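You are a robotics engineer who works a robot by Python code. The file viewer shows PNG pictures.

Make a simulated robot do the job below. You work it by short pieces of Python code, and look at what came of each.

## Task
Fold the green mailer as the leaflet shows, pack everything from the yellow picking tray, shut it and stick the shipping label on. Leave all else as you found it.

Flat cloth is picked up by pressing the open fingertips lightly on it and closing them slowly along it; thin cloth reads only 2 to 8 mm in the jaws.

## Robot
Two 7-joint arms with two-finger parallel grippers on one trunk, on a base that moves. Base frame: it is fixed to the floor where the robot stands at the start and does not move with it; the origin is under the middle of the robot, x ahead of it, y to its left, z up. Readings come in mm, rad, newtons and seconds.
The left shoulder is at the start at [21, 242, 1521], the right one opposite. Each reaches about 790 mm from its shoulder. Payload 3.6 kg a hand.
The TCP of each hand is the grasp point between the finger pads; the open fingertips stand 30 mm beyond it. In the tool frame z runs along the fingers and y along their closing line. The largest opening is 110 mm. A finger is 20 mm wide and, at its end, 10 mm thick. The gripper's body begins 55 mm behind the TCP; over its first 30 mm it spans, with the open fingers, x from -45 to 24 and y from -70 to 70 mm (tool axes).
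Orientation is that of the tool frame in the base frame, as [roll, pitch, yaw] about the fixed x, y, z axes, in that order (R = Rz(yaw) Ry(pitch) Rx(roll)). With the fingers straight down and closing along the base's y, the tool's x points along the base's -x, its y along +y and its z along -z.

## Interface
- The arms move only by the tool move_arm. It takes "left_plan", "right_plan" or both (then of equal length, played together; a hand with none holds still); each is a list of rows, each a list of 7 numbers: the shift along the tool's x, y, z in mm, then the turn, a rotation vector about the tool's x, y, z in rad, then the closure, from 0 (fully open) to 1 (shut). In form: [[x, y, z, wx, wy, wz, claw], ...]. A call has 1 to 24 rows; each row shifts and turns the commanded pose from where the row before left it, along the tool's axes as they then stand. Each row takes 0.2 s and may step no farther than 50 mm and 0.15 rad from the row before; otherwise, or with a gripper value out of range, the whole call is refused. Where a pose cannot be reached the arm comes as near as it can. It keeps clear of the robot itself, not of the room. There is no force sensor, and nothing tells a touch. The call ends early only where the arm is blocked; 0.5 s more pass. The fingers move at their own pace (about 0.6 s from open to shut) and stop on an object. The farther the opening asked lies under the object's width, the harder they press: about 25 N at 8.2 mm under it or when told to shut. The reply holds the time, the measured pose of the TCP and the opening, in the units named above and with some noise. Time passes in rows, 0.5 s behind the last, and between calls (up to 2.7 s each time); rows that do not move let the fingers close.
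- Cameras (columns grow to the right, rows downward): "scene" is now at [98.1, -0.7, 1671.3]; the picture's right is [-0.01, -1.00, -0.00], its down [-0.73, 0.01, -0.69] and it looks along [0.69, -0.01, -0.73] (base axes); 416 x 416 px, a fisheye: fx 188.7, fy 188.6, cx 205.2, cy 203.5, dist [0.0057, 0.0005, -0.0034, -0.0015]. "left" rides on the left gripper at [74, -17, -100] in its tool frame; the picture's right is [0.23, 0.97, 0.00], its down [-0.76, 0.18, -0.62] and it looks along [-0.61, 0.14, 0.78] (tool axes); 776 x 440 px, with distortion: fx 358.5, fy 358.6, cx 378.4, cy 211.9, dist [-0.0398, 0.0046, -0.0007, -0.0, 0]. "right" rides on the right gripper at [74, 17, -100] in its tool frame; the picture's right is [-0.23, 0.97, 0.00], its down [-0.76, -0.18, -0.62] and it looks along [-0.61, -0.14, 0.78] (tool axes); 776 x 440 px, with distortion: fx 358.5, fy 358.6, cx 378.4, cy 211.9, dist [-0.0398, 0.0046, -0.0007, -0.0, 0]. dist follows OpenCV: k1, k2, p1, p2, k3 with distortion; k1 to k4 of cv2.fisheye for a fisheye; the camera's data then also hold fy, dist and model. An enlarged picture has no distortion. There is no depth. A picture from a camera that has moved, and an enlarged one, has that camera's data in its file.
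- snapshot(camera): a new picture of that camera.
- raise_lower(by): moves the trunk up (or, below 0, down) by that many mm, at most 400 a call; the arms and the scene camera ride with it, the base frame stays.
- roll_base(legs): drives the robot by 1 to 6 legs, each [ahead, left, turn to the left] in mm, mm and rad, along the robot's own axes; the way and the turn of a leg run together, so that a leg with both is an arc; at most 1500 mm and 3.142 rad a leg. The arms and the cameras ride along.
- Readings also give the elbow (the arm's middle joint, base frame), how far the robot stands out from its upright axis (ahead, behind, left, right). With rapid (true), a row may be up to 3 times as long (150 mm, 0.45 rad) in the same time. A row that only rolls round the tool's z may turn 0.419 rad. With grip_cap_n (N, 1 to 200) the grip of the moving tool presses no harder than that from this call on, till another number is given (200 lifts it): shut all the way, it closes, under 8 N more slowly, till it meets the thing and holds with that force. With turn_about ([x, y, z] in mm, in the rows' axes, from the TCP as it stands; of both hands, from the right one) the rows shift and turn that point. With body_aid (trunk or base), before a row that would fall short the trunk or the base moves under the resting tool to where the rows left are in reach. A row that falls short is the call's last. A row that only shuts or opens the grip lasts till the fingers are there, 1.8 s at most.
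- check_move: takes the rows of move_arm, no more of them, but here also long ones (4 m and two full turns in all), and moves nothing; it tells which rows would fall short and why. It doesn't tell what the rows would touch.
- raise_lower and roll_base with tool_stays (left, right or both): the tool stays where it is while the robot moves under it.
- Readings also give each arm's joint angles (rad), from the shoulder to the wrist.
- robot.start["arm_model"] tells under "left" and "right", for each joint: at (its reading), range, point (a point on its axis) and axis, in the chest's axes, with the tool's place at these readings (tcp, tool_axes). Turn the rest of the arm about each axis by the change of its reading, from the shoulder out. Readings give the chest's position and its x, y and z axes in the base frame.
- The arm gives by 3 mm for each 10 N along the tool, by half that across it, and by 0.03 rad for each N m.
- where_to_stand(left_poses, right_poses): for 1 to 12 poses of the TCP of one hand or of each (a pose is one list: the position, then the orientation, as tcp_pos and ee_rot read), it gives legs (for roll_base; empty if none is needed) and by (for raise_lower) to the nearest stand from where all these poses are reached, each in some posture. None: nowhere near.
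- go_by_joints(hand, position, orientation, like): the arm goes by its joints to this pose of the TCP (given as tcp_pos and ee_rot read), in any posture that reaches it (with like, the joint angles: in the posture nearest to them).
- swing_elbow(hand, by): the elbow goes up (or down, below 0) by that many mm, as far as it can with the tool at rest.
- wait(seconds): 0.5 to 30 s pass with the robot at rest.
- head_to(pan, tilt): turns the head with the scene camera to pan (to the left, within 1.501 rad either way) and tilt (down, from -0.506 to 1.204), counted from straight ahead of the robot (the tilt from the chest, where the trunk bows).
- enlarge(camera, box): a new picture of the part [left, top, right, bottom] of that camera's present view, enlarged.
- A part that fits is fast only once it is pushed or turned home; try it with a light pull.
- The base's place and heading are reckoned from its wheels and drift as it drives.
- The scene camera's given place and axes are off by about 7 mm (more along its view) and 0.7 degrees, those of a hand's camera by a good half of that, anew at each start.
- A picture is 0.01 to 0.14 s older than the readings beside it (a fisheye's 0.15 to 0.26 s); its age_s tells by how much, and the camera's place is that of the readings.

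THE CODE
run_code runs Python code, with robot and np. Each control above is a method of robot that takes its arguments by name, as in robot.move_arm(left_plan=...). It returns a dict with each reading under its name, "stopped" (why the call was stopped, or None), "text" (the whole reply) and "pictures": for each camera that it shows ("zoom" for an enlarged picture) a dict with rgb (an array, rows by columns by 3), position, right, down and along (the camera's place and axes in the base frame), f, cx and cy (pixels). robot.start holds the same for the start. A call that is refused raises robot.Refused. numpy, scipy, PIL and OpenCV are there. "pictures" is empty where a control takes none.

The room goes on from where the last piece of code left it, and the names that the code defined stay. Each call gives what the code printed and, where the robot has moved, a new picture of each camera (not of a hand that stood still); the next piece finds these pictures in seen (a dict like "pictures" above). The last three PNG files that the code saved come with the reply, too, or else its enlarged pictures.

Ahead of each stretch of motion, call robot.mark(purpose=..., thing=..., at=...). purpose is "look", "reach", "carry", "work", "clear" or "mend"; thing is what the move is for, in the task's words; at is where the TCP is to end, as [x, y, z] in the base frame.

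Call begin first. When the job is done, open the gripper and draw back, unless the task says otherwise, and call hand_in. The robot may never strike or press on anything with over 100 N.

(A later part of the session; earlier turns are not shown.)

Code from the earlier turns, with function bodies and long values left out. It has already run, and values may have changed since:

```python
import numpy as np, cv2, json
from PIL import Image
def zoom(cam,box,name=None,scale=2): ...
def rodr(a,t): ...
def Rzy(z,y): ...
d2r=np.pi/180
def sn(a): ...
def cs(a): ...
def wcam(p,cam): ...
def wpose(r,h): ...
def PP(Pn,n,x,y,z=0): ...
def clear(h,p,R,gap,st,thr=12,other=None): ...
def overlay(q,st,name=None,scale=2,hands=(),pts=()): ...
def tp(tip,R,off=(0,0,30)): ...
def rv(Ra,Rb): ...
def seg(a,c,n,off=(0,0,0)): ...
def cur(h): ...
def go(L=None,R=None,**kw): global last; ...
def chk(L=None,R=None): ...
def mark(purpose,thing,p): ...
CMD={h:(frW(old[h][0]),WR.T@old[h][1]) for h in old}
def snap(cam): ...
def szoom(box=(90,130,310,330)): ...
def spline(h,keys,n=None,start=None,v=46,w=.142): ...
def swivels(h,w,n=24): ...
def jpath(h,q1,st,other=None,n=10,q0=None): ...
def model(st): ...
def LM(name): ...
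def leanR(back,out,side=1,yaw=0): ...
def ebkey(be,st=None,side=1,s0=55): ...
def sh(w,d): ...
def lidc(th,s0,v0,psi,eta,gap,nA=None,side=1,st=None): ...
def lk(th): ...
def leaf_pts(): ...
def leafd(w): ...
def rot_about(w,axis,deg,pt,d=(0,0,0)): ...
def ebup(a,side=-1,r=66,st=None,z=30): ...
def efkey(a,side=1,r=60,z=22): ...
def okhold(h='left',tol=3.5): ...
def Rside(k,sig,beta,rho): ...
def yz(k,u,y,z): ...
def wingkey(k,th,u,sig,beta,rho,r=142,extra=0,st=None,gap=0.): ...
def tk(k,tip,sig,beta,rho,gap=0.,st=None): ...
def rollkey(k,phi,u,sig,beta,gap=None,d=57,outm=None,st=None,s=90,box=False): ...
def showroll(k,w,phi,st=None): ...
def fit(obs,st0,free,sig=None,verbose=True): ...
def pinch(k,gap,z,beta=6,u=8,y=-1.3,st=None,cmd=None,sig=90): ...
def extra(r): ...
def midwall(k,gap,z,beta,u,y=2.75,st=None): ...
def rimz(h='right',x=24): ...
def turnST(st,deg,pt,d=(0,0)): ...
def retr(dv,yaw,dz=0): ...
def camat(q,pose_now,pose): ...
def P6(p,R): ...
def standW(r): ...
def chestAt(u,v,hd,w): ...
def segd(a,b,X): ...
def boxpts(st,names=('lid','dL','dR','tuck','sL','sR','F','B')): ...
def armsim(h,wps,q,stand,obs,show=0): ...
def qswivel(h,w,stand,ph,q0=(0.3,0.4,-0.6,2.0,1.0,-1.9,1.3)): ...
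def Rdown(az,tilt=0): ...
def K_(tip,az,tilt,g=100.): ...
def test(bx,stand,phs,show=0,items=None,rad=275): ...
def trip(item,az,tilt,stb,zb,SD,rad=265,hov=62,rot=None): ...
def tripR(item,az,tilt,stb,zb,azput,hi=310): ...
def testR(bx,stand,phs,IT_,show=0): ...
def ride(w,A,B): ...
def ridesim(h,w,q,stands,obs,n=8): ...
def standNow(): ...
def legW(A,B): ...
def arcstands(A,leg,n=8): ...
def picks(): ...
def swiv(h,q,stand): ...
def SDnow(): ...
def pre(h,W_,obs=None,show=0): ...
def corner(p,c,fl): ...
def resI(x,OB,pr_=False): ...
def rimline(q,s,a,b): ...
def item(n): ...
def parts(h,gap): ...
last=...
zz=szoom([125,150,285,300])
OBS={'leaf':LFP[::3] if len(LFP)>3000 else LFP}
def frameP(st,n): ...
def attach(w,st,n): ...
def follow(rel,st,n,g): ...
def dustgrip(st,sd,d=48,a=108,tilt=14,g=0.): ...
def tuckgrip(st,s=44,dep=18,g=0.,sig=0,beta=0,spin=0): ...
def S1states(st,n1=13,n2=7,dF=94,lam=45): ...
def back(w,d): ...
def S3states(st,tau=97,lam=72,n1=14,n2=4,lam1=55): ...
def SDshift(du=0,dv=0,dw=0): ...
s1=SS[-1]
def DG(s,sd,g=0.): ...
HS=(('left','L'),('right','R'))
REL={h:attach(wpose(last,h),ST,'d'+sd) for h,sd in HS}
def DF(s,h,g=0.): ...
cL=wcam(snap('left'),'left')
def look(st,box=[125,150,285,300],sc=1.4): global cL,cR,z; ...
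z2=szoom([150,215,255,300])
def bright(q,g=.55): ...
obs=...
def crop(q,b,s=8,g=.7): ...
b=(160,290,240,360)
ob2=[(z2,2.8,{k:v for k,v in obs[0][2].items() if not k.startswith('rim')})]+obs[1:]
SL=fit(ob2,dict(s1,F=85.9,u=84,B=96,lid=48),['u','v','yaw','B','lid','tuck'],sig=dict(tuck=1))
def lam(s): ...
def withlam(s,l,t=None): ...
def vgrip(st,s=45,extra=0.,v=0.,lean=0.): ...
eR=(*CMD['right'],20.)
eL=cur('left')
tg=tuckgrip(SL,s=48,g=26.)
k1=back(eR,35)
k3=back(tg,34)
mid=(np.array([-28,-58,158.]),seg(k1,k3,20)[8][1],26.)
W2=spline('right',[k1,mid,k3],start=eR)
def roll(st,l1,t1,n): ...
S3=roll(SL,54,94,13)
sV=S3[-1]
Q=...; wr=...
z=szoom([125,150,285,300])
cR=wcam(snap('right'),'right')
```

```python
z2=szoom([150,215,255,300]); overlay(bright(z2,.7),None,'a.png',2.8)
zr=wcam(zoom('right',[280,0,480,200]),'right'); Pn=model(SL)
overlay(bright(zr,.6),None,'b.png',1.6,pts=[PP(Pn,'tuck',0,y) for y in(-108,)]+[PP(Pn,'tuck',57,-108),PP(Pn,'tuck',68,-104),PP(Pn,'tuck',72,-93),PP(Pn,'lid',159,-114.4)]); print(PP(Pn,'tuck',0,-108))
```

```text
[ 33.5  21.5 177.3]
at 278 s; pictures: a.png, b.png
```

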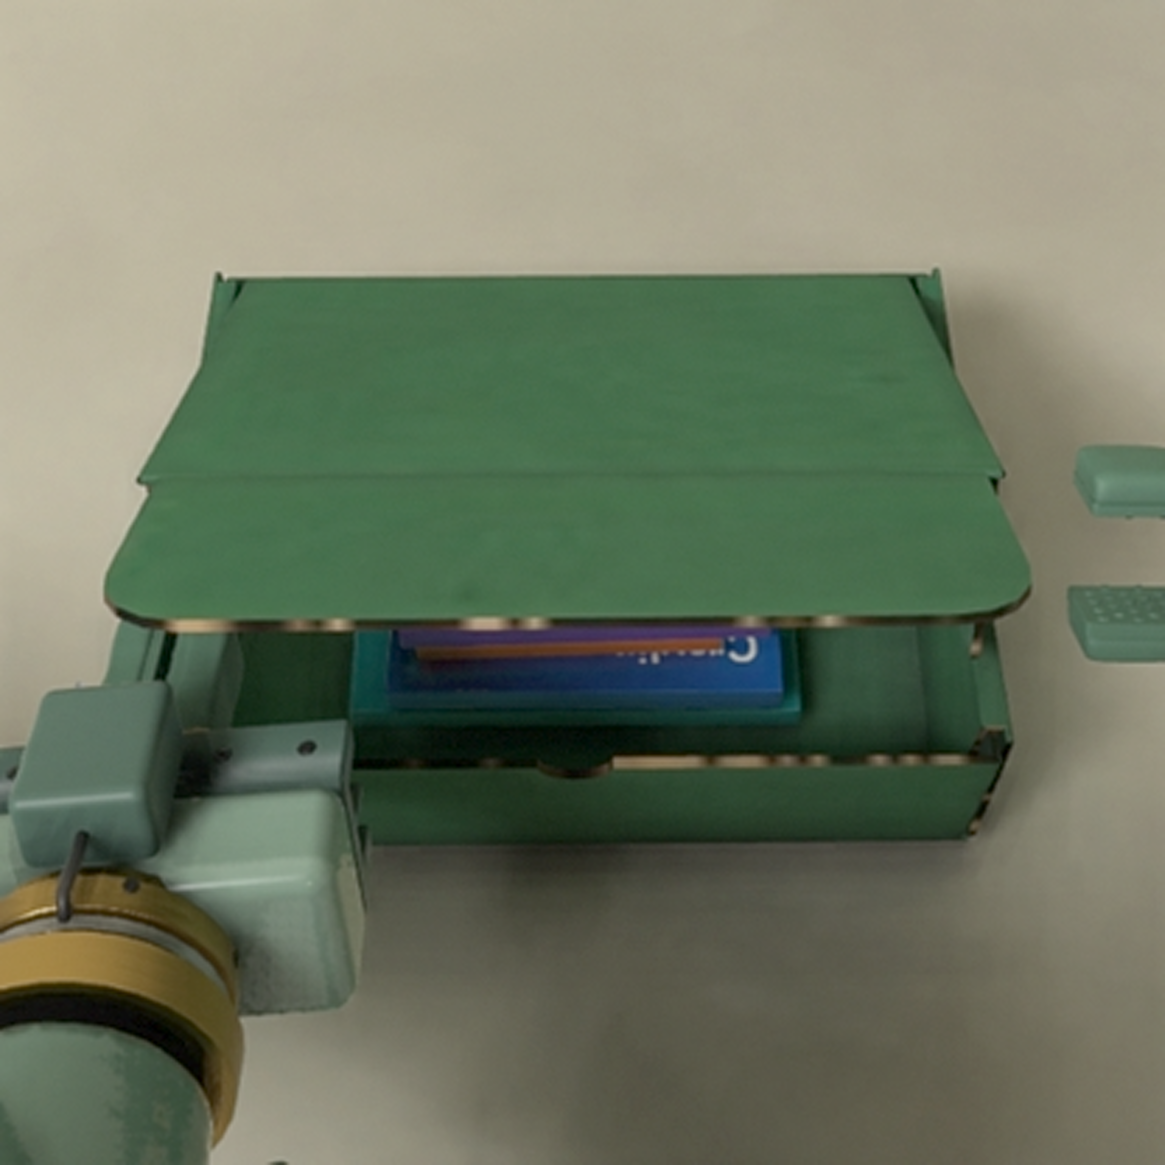

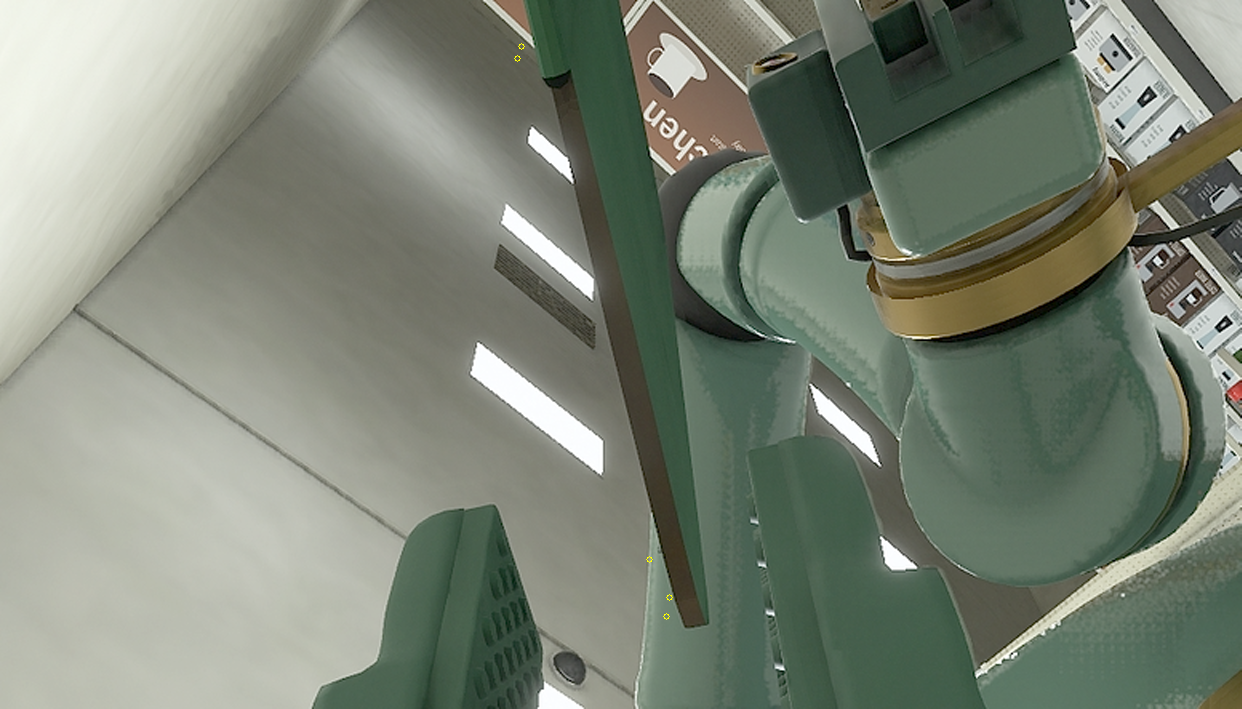

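```python
_LM0=LM
def LM(name):
    n,sd=name[:-1],name[-1]; k=1 if sd=='L' else -1
    if n=='tuckT': return ('tuck',71,k*98)
    return _LM0(name)
SL=fit([(z2,2.8,dict(notchL=(243,281),notchR=(911,277),lidCL=(141,481),lidCR=(1001,474),tuckCL=(119,614),tuckCR=(1019,603),thumbL=(575,775),frontCR=(999,764),baseFR=(968,837))),
        (zr,1.6,dict(lidCR=(556,80),tuckTR=(695,627)))],SL,['u','v','yaw','B','lid','tuck'],sig=dict(tuck=2))
print(lam(SL)); tg=tuckgrip(SL,s=48,g=14.); print(tg[0],CMD['right'][0],np.round(rv(CMD['right'][1],tg[1]),3))
for h,sd in HS[:1]: print(h,attach(wpose(last,h),SL,'d'+sd)[0].round(1),REL[h][0].round(1))
chk(R=[tg])
S3=roll(SL,55,94,13); sV=S3[-1]
eL=(*CMD['left'],18.); k1=back(eL,34); vg=vgrip(sV,extra=22); hov=back(vg,62)
keys=[k1,(np.array([-25,300,150.]),seg(k1,hov,20)[3][1],30.),(np.array([-22,292,215.]),seg(k1,hov,20)[9][1],50.),(np.array([5,200,250.]),seg(k1,hov,20)[16][1],75.),hov]
WL=spline('left',keys,start=eL); pre('left',WL,{'leaf':OBS['leaf']},3)
for i,w in enumerate(WL): print(i,w[0].round(),round(w[2]),'|',clear('left',*w,SL,thr=25,other=('right',*tg)),'|',clear('left',*w,S3[6],thr=25),'|',clear('left',*w,sV,thr=25,other=('right',*tuckgrip(sV,s=48))))
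```

```text
{'u': '80.6+-0.6', 'v': '127.8+-0.4', 'yaw': '0.1+-0.2', 'B': '94.7+-0.6', 'lid': '49.2+-0.7', 'tuck': '0.0+-0.8'}
   {'notchL': (2, 0), 'notchR': (-3, 0), 'lidCL': (0, 0), 'lidCR': (0, 0), 'tuckCL': (-1, -1), 'tuckCR': (1, 0), 'thumbL': (0, 0), 'frontCR': (1, -1), 'baseFR': (-1, 1)}
   {'lidCR': (0, 0), 'tuckTR': (1, 0)}
53.881043627190664
[ -8.7   7.6 204.2] [ -4.7 -24.7 205.9] [ 0.  0. -0.]
left [  57.8 -138.5    1.5] [  58.  -138.9    0. ]
1 rows: every row is in reach
0 [-21. 238. 133.] [0.76, 0.59, -1.87, 2.24, 0.14, -2.21, 2.56] el [-142.  516.  255.] {'q6': 19, 'lim': 28}
3 [-25. 300. 157.] [1.18, 0.89, -2.18, 2.49, 0.19, -1.83, 2.2] el [-124.  592.  361.] {'lim': 2}
6 [-22. 293. 210.] [1.6, 0.95, -2.21, 2.51, 0.63, -1.59, 1.71] el [-109.  605.  445.] {'miss': -56, 'lim': 0}
9 [ -9. 252. 241.] [1.88, 0.71, -2.12, 2.51, 1.19, -1.42, 1.3] el [-59. 550. 517.] {'miss': -11, 'lim': 0}
12 [ 10. 168. 245.] [1.96, 0.31, -2.03, 2.19, 1.69, -1.33, 0.84] el [-13. 436. 555.] {'lim': 33}
13 [ 15. 128. 232.] [1.93, 0.15, -2.01, 2.01, 1.83, -1.36, 0.68] el [ -3. 386. 547.] {}
14 rows {'miss': (-56, 6), 'q6': (19, 0), 'lim': (0, 4)} swivel 116 [ 1.9  0.1 -2.   2.   1.8 -1.4  0.7]
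0 [-21. 238. 133.] 19 | tip-/dL:14 tip+/dL:14 | fin-/tuck:2 tip-/dL:14 tip+/dL:14 fin+/tuck:17 tip-/tuck:19 tip+/tuck:24 | tip-/tuck:-5 tip+/tuck:12 tip+/dL:14 tip-/dL:14 fin-/tuck:18 fin+/tuck:23
1 [-24. 265. 140.] 24 | tip-/dL:16 | fin-/tuck:6 tip-/tuck:15 tip-/dL:16 | tip-/tuck:6 tip-/dL:16
2 [-25. 296. 146.] 28 |  |  | 
3 [-25. 300. 157.] 33 |  |  | 
4 [-24. 299. 175.] 38 |  |  | 
5 [-24. 296. 194.] 43 |  |  | 
6 [-22. 293. 210.] 48 |  |  | 
7 [-20. 288. 222.] 53 | tip-/tuck:23 |  | 
8 [-16. 273. 232.] 59 | tip-/tuck:10 fin-/tuck:19 |  | 
9 [ -9. 252. 241.] 64 | tip-/tuck:-2 fin-/tuck:15 |  | 
10 [ -1. 227. 248.] 70 | tip-/tuck:-5 fin-/tuck:16 |  | 
11 [  5. 200. 250.] 75 | tip-/tuck:-5 fin-/tuck:18 |  | 
12 [ 10. 168. 245.] 80 | tip-/tuck:-5 fin-/tuck:14 |  | 
13 [ 15. 128. 232.] 85 | tip-/tuck:-3 fin-/tuck:3 |  |
at 278 s; pictures: scene
```

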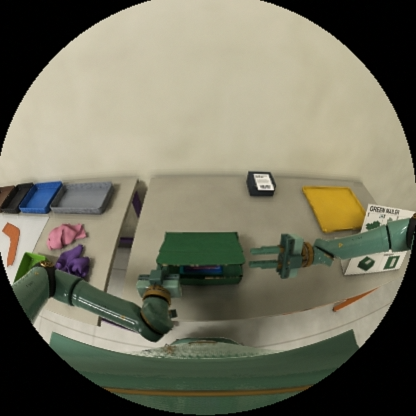

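```python
r=go(R=[sh(tg,(0,-.5,1.2)),sh((tg[0],tg[1],0.),(0,-.5,1.2))])
for nm,keys in (('a',[k1,(np.array([-8,305,138.]),seg(k1,hov,20)[3][1],28.),(np.array([45,318,185.]),seg(k1,hov,20)[11][1],48.),(np.array([42,235,232.]),seg(k1,hov,20)[17][1],72.),hov]),
                ('b',[k1,(np.array([-5,305,135.]),seg(k1,hov,20)[4][1],28.),(np.array([50,312,165.]),seg(k1,hov,20)[13][1],48.),(np.array([50,265,222.]),seg(k1,hov,20)[18][1],68.),hov])):
    WL=spline('left',keys,start=eL); pre('left',WL,{'leaf':OBS['leaf']},3)
    for i,w in enumerate(WL):
        s=([SL]*3+S3+[sV]*9)[i]
        print(i,w[0].round(),round(w[2]),round(s['tuck']),'|',clear('left',*w,s,thr=25,other=('right',*tuckgrip(s,s=48))))
```

```text
t 279.9 stopped: None | []
 left: tcp [ 12.2 236.4 117.6] err [ 0.4 -1.   0.4] rot [-1.  1.  0.] gap 2.1 q [0.82, 0.572, -1.871, 2.133, 0.136, -2.107, 2.588] elbow [-130.  509.  263.]
 right: tcp [ -7.8   6.2 203.6] err [ 1.  -0.8 -1.8] rot [ 1. -2.  2.] gap 1.8 q [1.48, 0.925, -2.321, 1.873, -2.297, -0.995, 2.82] elbow [-100. -357.  416.]
0 [-20. 237. 131.] [0.75, 0.58, -1.87, 2.22, 0.13, -2.22, 2.58] el [-144.  513.  252.] {'q6': 18, 'lim': 29}
3 [ -8. 305. 138.] [1.15, 0.86, -2.17, 2.39, 0.12, -1.8, 2.3] el [-124.  587.  352.] {'lim': 13}
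6 [ 20. 314. 156.] [1.52, 0.92, -2.32, 2.41, 0.3, -1.4, 1.87] el [-106.  600.  428.] {'lim': 10}
9 [ 45. 318. 182.] [1.89, 0.85, -2.45, 2.37, 0.64, -1.07, 1.39] el [-91. 588. 504.] {'lim': 12}
12 [ 44. 285. 217.] [2.18, 0.57, -2.52, 2.33, 1.09, -0.88, 1.01] el [-61. 520. 589.] {'lim': 5}
15 [ 38. 208. 232.] [2.27, 0.18, -2.45, 2.16, 1.6, -0.77, 0.64] el [-42. 402. 636.] {'lim': 12}
17 [ 15. 128. 232.] [2.25, -0.07, -2.31, 2.01, 1.9, -0.86, 0.52] el [-39. 323. 631.] {'lim': 26}
18 rows {'q6': (18, 0), 'lim': (5, 12)} swivel 144 [ 2.2 -0.1 -2.3  2.   1.9 -0.9  0.5]
0 [-20. 237. 131.] 18 0 | tip+/dL:12 tip-/dL:13
1 [-18. 255. 134.] 21 0 | tip-/dL:8
2 [-13. 285. 135.] 25 0 | tip-/dL:22
3 [ -8. 305. 138.] 28 7 | 
4 [ -1. 309. 142.] 31 14 | 
5 [  9. 312. 148.] 34 22 | body/tuck:21
6 [ 20. 314. 156.] 37 29 | body/tuck:22
7 [ 31. 316. 164.] 41 36 | 
8 [ 40. 317. 173.] 44 43 | 
9 [ 45. 318. 182.] 47 51 | 
10 [ 45. 316. 192.] 51 58 | 
11 [ 45. 304. 204.] 56 65 | 
12 [ 44. 285. 217.] 61 72 | tip-/lid:17 tip-/dL:19 tip-/tuck:22
13 [ 43. 262. 227.] 67 80 | tip-/lid:17 tip-/tuck:18 tip-/dL:21
14 [ 42. 237. 232.] 72 87 | tip-/lid:22 tip-/tuck:22
15 [ 38. 208. 232.] 76 94 | 
16 [ 28. 170. 232.] 81 94 | 
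17 [ 15. 128. 232.] 85 94 | 
0 [-20. 236. 130.] [0.75, 0.58, -1.86, 2.22, 0.13, -2.22, 2.59] el [-144.  512.  251.] {'q6': 18, 'lim': 30}
3 [-11. 291. 134.] [1.09, 0.81, -2.13, 2.36, 0.14, -1.87, 2.33] el [-120.  574.  335.] {'lim': 15}
6 [  8. 308. 139.] [1.41, 0.88, -2.3, 2.39, 0.24, -1.5, 1.98] el [-104.  592.  403.] {'lim': 12}
9 [ 36. 311. 150.] [1.73, 0.83, -2.42, 2.34, 0.48, -1.16, 1.57] el [-82. 582. 468.] {'lim': 14}
12 [ 50. 312. 167.] [2.0, 0.67, -2.57, 2.27, 0.79, -0.89, 1.17] el [-61. 546. 538.] {'lim': 0}
15 [ 50. 281. 213.] [2.23, 0.43, -2.57, 2.22, 1.35, -0.76, 0.65] el [-51. 480. 612.] {'lim': 0}
18 [ 39. 210. 229.] [2.28, 0.15, -2.46, 2.13, 1.71, -0.76, 0.48] el [-42. 394. 637.] {'lim': 11}
20 [ 15. 128. 232.] [2.26, -0.08, -2.32, 2.01, 1.91, -0.83, 0.51] el [-42. 319. 634.] {'lim': 25}
21 rows {'q6': (18, 0), 'lim': (0, 12)} swivel 145 [ 2.3 -0.1 -2.3  2.   1.9 -0.8  0.5]
0 [-20. 236. 130.] 18 0 | tip+/dL:12 tip-/dL:13
1 [-18. 247. 132.] 20 0 | tip-/dL:8 tip+/dL:19
2 [-15. 268. 133.] 23 0 | tip-/dL:8
3 [-11. 291. 134.] 25 7 | 
4 [ -6. 304. 135.] 28 14 | 
5 [ -0. 306. 137.] 30 22 | 
6 [  8. 308. 139.] 33 29 | body/tuck:20
7 [ 17. 309. 142.] 35 36 | body/tuck:18
8 [ 27. 310. 146.] 38 43 | body/tuck:23
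9 [ 36. 311. 150.] 41 51 | 
10 [ 44. 312. 155.] 43 58 | 
11 [ 49. 312. 160.] 46 65 | 
12 [ 50. 312. 167.] 49 72 | 
13 [ 50. 307. 180.] 54 80 | 
14 [ 50. 296. 197.] 59 87 | 
15 [ 50. 281. 213.] 63 94 | tip-/lid:21 tip-/dL:22
16 [ 50. 265. 222.] 68 94 | tip-/lid:15 tip-/dL:18 tip-/tuck:20
17 [ 47. 242. 226.] 72 94 | tip-/lid:17 tip-/tuck:17 tip-/dL:22
18 [ 39. 210. 229.] 77 94 | 
19 [ 28. 171. 231.] 81 94 | 
20 [ 15. 128. 232.] 85 94 |
at 280 s; pictures: scene, right
```

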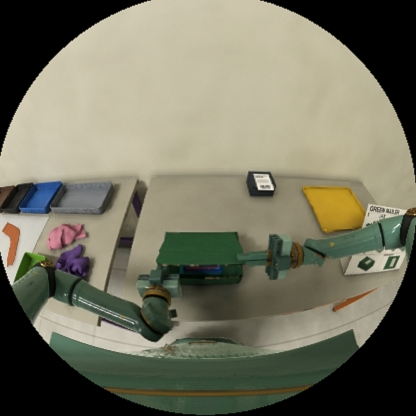

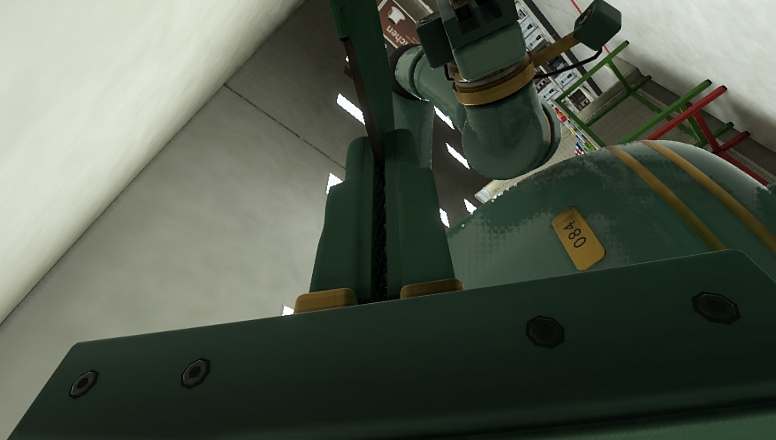

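```python
def RD(az,tilt,toaz=180):
    "camera toward az, top of the tool tilted toward toaz"
    t=np.array([cs(toaz),sn(toaz),0]); return rodr(np.cross([0,0,1],t),tilt*d2r)@Rdown(az,0)
print(np.round(rv(RD(180,69),k1[1]),2),np.round(rv(RD(90,12),hov[1]),2))
for nm,keys in (('a',[k1,(np.array([-14,274,136.]),RD(180,64),20.),(np.array([28,284,160.]),RD(178,42),28.),(np.array([42,270,222.]),RD(160,20),45.),(np.array([32,195,238.]),RD(122,13),68.),hov]),):
    WL=spline('left',keys,start=eL); pre('left',WL,{'leaf':OBS['leaf']},3)
    for d in (2,):
      WLd=WL[:3]+[WL[2]]*0+WL[3:]
      for i,w in enumerate(WLd):
        s=([SL]*d+S3+[sV]*9)[i]
        print(i,w[0].round(),round(w[2]),round(s['tuck']),'|',clear('left',*w,s,thr=25,other=('right',*tuckgrip(s,s=48))),'|',clear('left',*w,sV,thr=25))
```

```text
[-0.   0.  -0.1] [-0.  0. -0.]
0 [-19. 243. 132.] [0.76, 0.6, -1.87, 2.24, 0.14, -2.2, 2.57] el [-143.  519.  257.] {'q6': 20, 'lim': 27}
3 [ 24. 284. 155.] [1.09, 0.8, -1.79, 2.37, 0.66, -1.88, 2.28] el [-110.  568.  342.] {'lim': 14}
6 [ 41. 276. 209.] [1.39, 0.78, -1.67, 2.33, 1.35, -1.8, 1.89] el [-75. 565. 409.] {'lim': 19}
9 [ 40. 247. 232.] [1.51, 0.67, -1.64, 2.23, 1.66, -1.82, 1.54] el [-48. 536. 434.] {'lim': 29}
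12 [ 32. 194. 238.] [1.54, 0.48, -1.63, 2.12, 1.8, -1.88, 1.23] el [-19. 483. 439.] {'lim': 39}
15 [ 20. 145. 235.] [1.52, 0.31, -1.62, 2.04, 1.83, -1.92, 0.92] el [ -4. 434. 432.] {}
16 [ 15. 128. 232.] [1.51, 0.25, -1.62, 2.01, 1.83, -1.94, 0.81] el [ -1. 416. 428.] {}
17 rows {'q6': (20, 0), 'lim': (14, 2)} swivel 86 [ 1.5  0.2 -1.6  2.   1.8 -1.9  0.8]
0 [-19. 243. 132.] 19 0 | tip-/dL:9 tip+/dL:17 | tip-/tuck:-4 tip-/dL:9 fin-/tuck:16 tip+/dL:16 tip+/tuck:17 fin+/tuck:24
1 [-10. 277. 139.] 21 0 | tip-/dL:17 | tip-/dL:17 fin-/tuck:20 tip-/tuck:20
2 [  7. 282. 146.] 24 7 | body/tuck:3 fin-/dL:19 tip-/dL:19 boss/tuck:24 | fin-/tuck:18 fin-/dL:18 tip-/dL:19 tip-/tuck:24
3 [ 24. 284. 155.] 27 14 | body/tuck:-17 fin-/dL:13 fin-/lid:15 fin-/tuck:19 tip-/dL:19 tip-/lid:21 | fin-/dL:13 fin-/lid:14 fin-/tuck:18 tip-/dL:19 tip-/lid:20
4 [ 31. 284. 168.] 31 22 | body/tuck:3 fin-/dL:10 fin-/lid:10 tip-/dL:15 tip-/lid:15 fin-/tuck:16 tip-/tuck:23 | fin-/lid:10 fin-/dL:10 tip-/lid:15 tip-/dL:15 fin-/tuck:16 tip-/tuck:23
5 [ 37. 281. 188.] 35 29 | fin-/lid:9 tip-/lid:11 tip-/dL:11 fin-/dL:13 fin-/tuck:14 tip-/tuck:19 | fin-/lid:10 tip-/dL:11 tip-/lid:11 fin-/dL:13 fin-/tuck:15 tip-/tuck:19
6 [ 41. 276. 209.] 40 36 | tip-/lid:9 tip-/dL:9 tip-/tuck:16 | tip-/lid:10 tip-/dL:10 tip-/tuck:17
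7 [ 42. 270. 222.] 45 43 | tip-/lid:13 tip-/tuck:15 tip-/dL:15 | tip-/lid:14 tip-/dL:16 tip-/tuck:16
8 [ 41. 261. 227.] 49 51 | tip-/lid:16 tip-/tuck:16 tip-/dL:20 | tip-/lid:17 tip-/tuck:17 tip-/dL:21
9 [ 40. 247. 232.] 54 58 | tip-/tuck:21 tip-/lid:21 | tip-/tuck:22 tip-/lid:22
10 [ 37. 230. 235.] 59 65 |  | 
11 [ 35. 211. 237.] 64 72 |  | 
12 [ 32. 194. 238.] 68 80 |  | 
13 [ 29. 178. 238.] 72 87 |  | 
14 [ 25. 162. 237.] 77 94 |  | 
15 [ 20. 145. 235.] 81 94 |  | 
16 [ 15. 128. 232.] 85 94 |  |
at 280 s; pictures: none, as the robot has not moved
```

```python
nom=attach(tuckgrip(SL,s=48),SL,'tuck'); p=attach(wpose(last,'right'),SL,'tuck')[0]; print(p,nom[0]); p[2]=0; RELT=(p,nom[1])
BT=CMD['right'][0]-wpose(last,'right')[0]
def TF(s,g=0.): return sh(follow(RELT,s,'tuck',g),BT)
side=(np.array([-14,280,136.]),RD(180,64),20.)
A=[eL]+spline('left',[k1,side],start=eL,v=30); print(len(A))
B_=[cur('right')]*3+[TF(s) for s in S3[:7]]
for i,w in enumerate(A+[A[-1]]*(10-len(A))):
    s=([SL]*3+S3)[i]; print(i,w[0].round(),clear('left',*w,s,thr=20))
mark('work',"the lid's tuck flap of the green mailer",TF(sV)[0])
r=go(L=A,R=B_)
look(S3[6])
```

```text
[  46.8 -121.3   -0.1] [  48. -120.   -0.]
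5
0 [ 12. 237. 117.] tip+/dL:8 tip-/dL:9 fin+/dL:9 fin-/dL:10 tip+/rL:12 tip+/sL:12 tip+/iL:12 tip+/eFL:16
1 [-12. 237. 126.] tip+/dL:8 tip-/dL:10
2 [-20. 237. 131.] tip-/dL:13 tip+/dL:13
3 [-19. 253. 135.] tip-/dL:8
4 [-14. 280. 136.] 
5 [-14. 280. 136.] body/tuck:16
6 [-14. 280. 136.] body/tuck:10
7 [-14. 280. 136.] body/tuck:12
8 [-14. 280. 136.] body/tuck:17
9 [-14. 280. 136.] fin-/tuck:19
t 282.6 stopped: None | []
 left: tcp [-13.1 279.9 136.4] err [ 0.9 -0.1  0.4] rot [ 1.  2. -0.] gap 20.4 q [0.866, 0.754, -1.936, 2.33, 0.131, -2.073, 2.503] elbow [-143.  559.  290.]
 right: tcp [-18.1   7.9 163.8] err [-1.   0.8 -0.4] rot [-0.  3.  6.] gap 3.8 q [1.248, 0.923, -2.142, 1.773, -2.428, -0.995, 1.963] elbow [-117. -353.  373.]
at 283 s; pictures: scene, right, left, a.png, b.png
```

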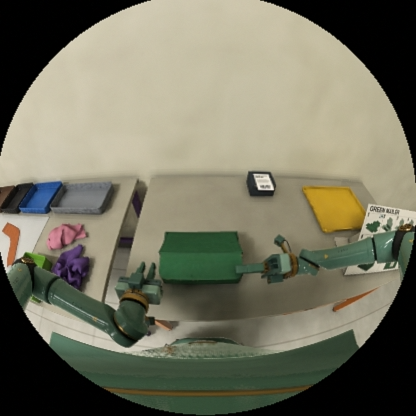

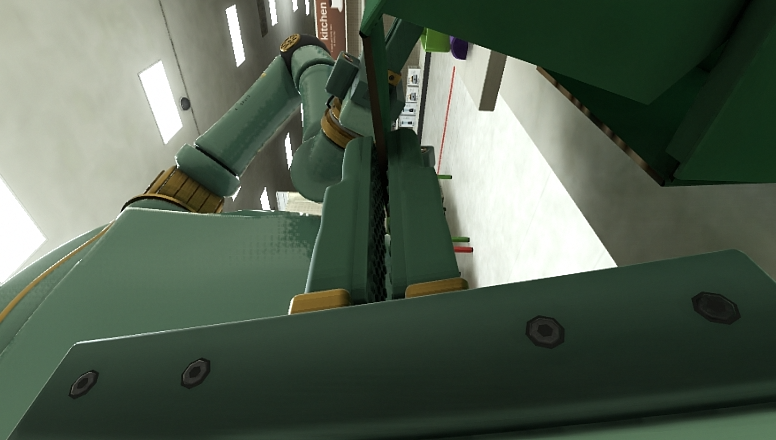

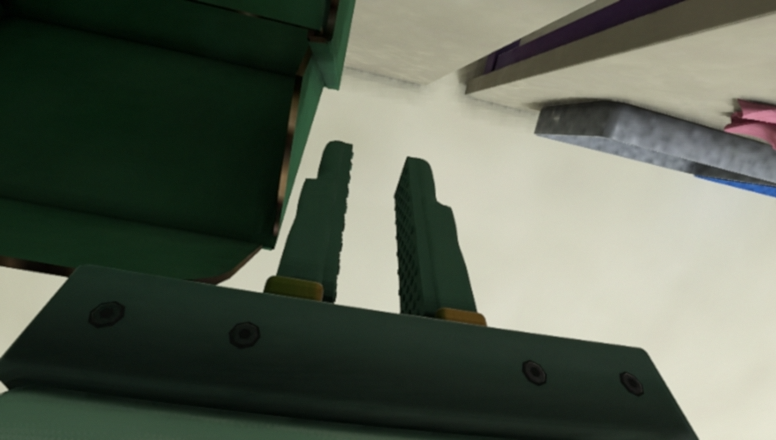

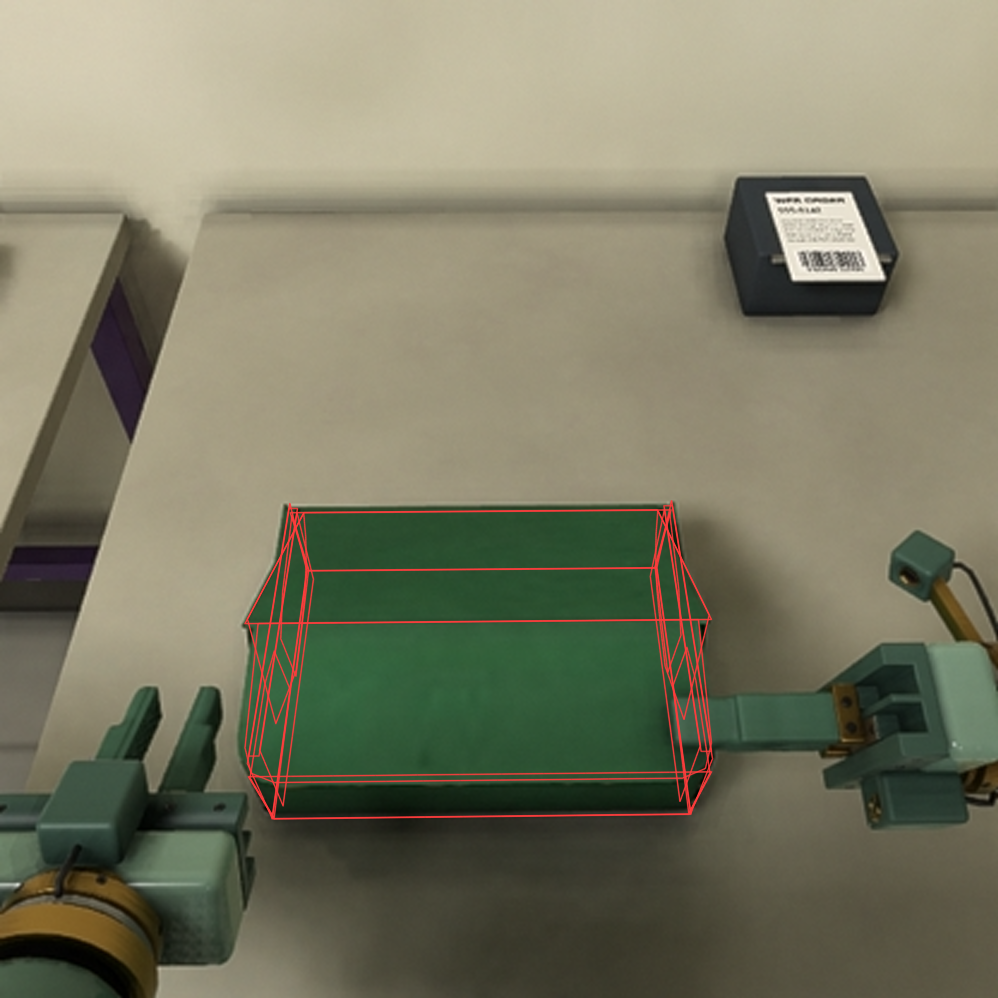

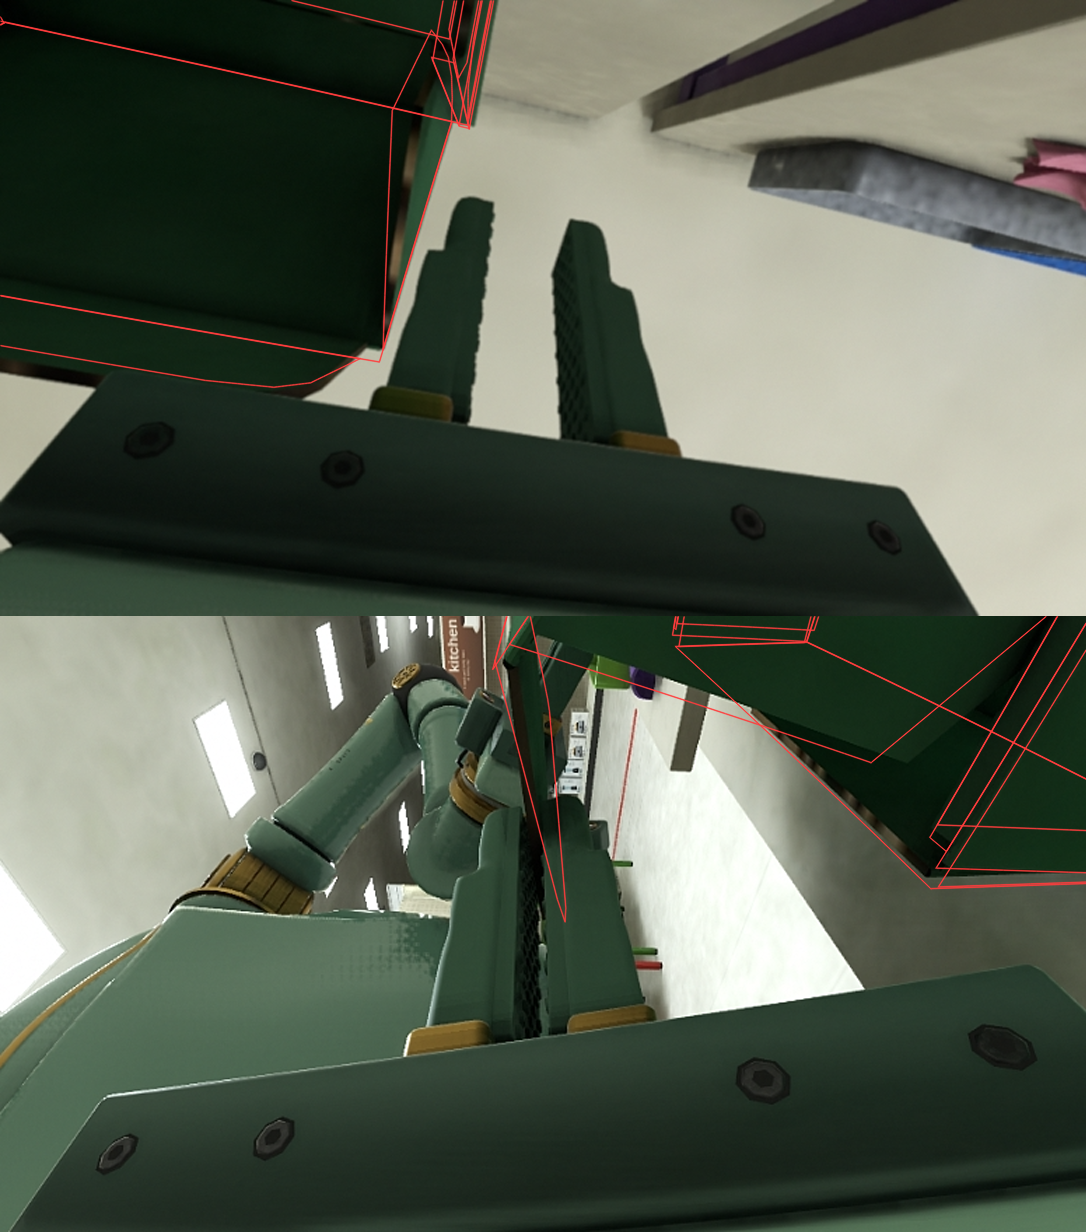

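```python
hov=back(vgrip(sV,extra=22),58)
keys=[(np.array([26,291,164.]),RD(178,42),24.),(np.array([42,277,226.]),RD(160,20),42.),(np.array([32,197,238.]),RD(122,13),68.),hov]
WL=spline('left',keys); pre('left',WL,{'leaf':OBS['leaf']})
WL=[cur('left')]+WL
B_=[TF(s) for s in S3[7:]]
for i,w in enumerate(WL):
    s=(S3[7:]+[sV]*20)[i]; print(i,w[0].round(),round(w[2]),clear('left',*w,dict(s,tuck=s['tuck']-7),thr=20,other=('right',*TF(s))))
chk(WL,B_)
```

```text
15 rows {'lim': (12, 2)} swivel 86 [ 1.5  0.3 -1.6  2.   1.8 -1.9  0.8]
0 [-14. 280. 136.] 20 fin-/tuck:19
1 [  4. 286. 144.] 21 body/tuck:19
2 [ 19. 290. 155.] 23 
3 [ 28. 291. 168.] 25 fin-/lid:20 fin-/dL:20
4 [ 34. 289. 187.] 30 fin-/lid:18
5 [ 39. 284. 209.] 36 tip-/lid:19 tip-/dL:19
6 [ 42. 279. 224.] 41 
7 [ 42. 270. 229.] 46 
8 [ 40. 255. 233.] 51 
9 [ 38. 237. 236.] 57 
10 [ 35. 217. 237.] 62 
11 [ 32. 198. 238.] 68 
12 [ 29. 181. 237.] 72 
13 [ 25. 163. 235.] 77 
14 [ 21. 145. 232.] 81 
15 [ 16. 128. 228.] 85 
16 rows: every row is in reach
at 283 s; pictures: scene
```

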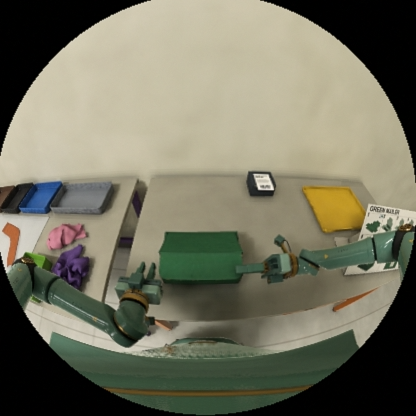

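```python
r=go(L=WL,R=B_,grip_cap_n=35)
look(sV)
```

```text
t 287.0 stopped: None | []
 left: tcp [ 16.6 129.  228.2] err [0.3 1.3 0. ] rot [-3. -2. -1.] gap 85.1 q [1.517, 0.258, -1.641, 2.012, 1.813, -1.908, 0.801] elbow [ -2. 416. 428.]
 right: tcp [  1.9   8.2 135.8] err [-1.3  1.1  0.7] rot [-2.  9.  4.] gap 2.0 q [1.094, 0.874, -1.972, 1.618, -2.532, -1.044, 1.319] elbow [-117. -341.  347.]
at 287 s; pictures: scene, right, left, a.png, b.png
```

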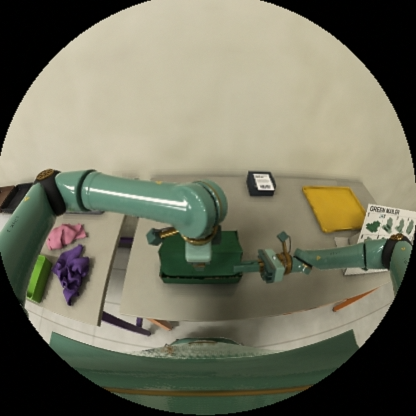

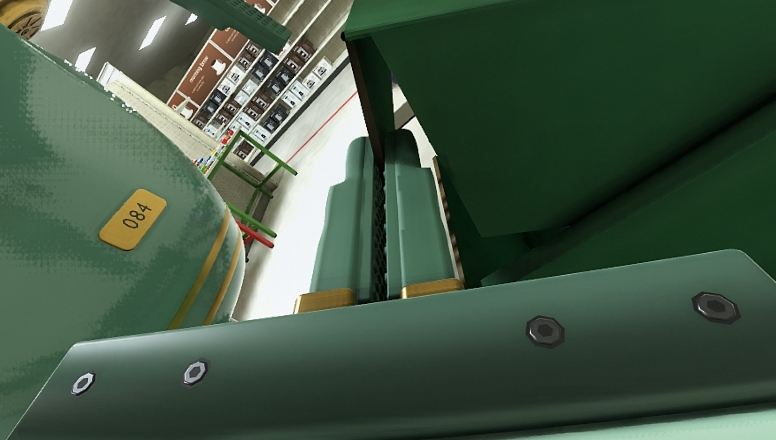

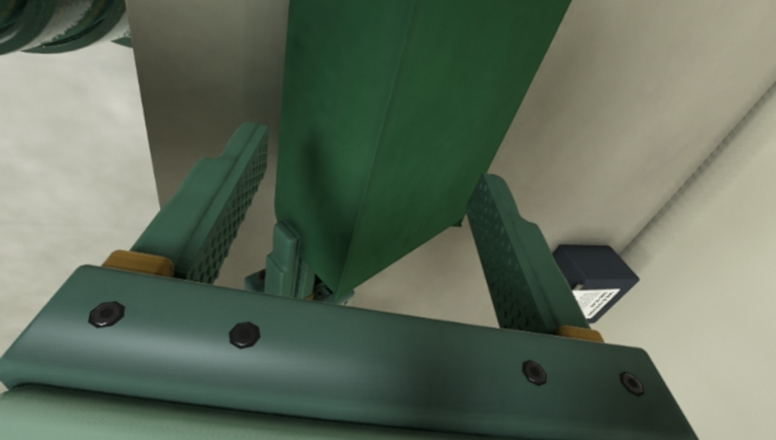

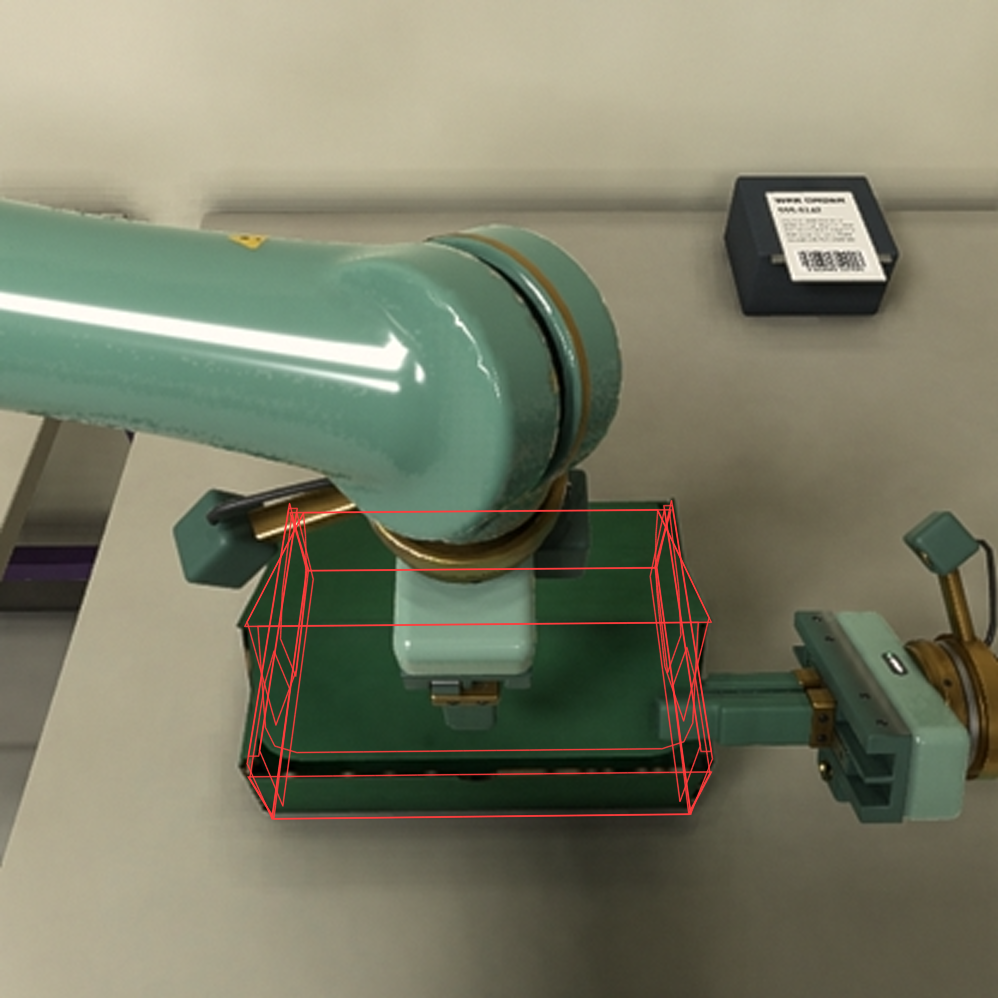

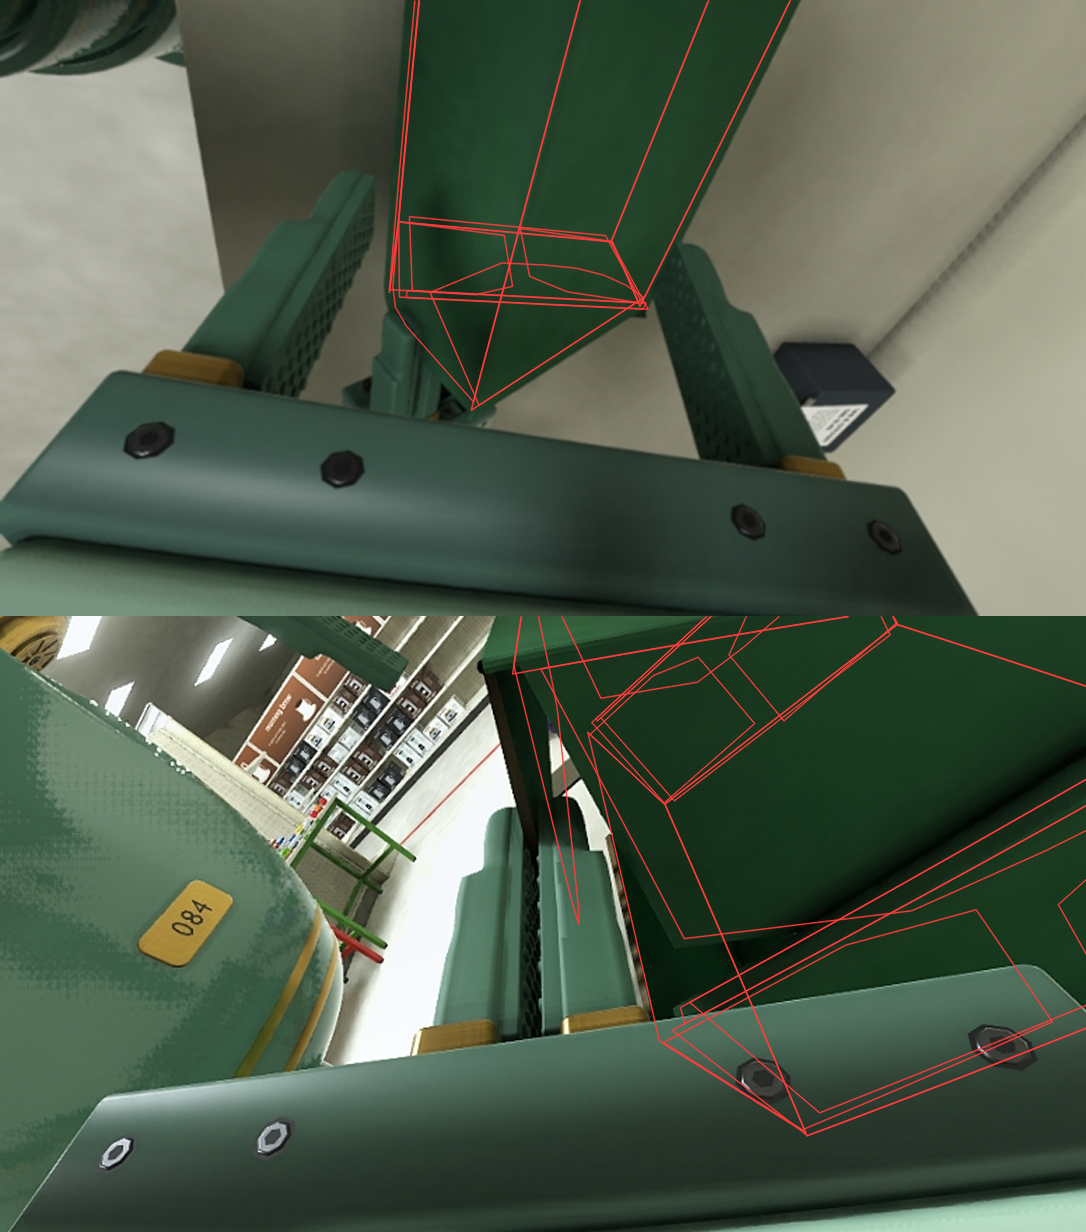

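```python
z2=szoom([150,215,255,300]); overlay(bright(z2,.6),None,'a.png',2.8)
overlay(bright(cR,.55),None,'b.png',1.6); overlay(bright(cL,.6),None,'c.png',1.6)
```

```text
at 287 s; pictures: a.png, b.png, c.png
```

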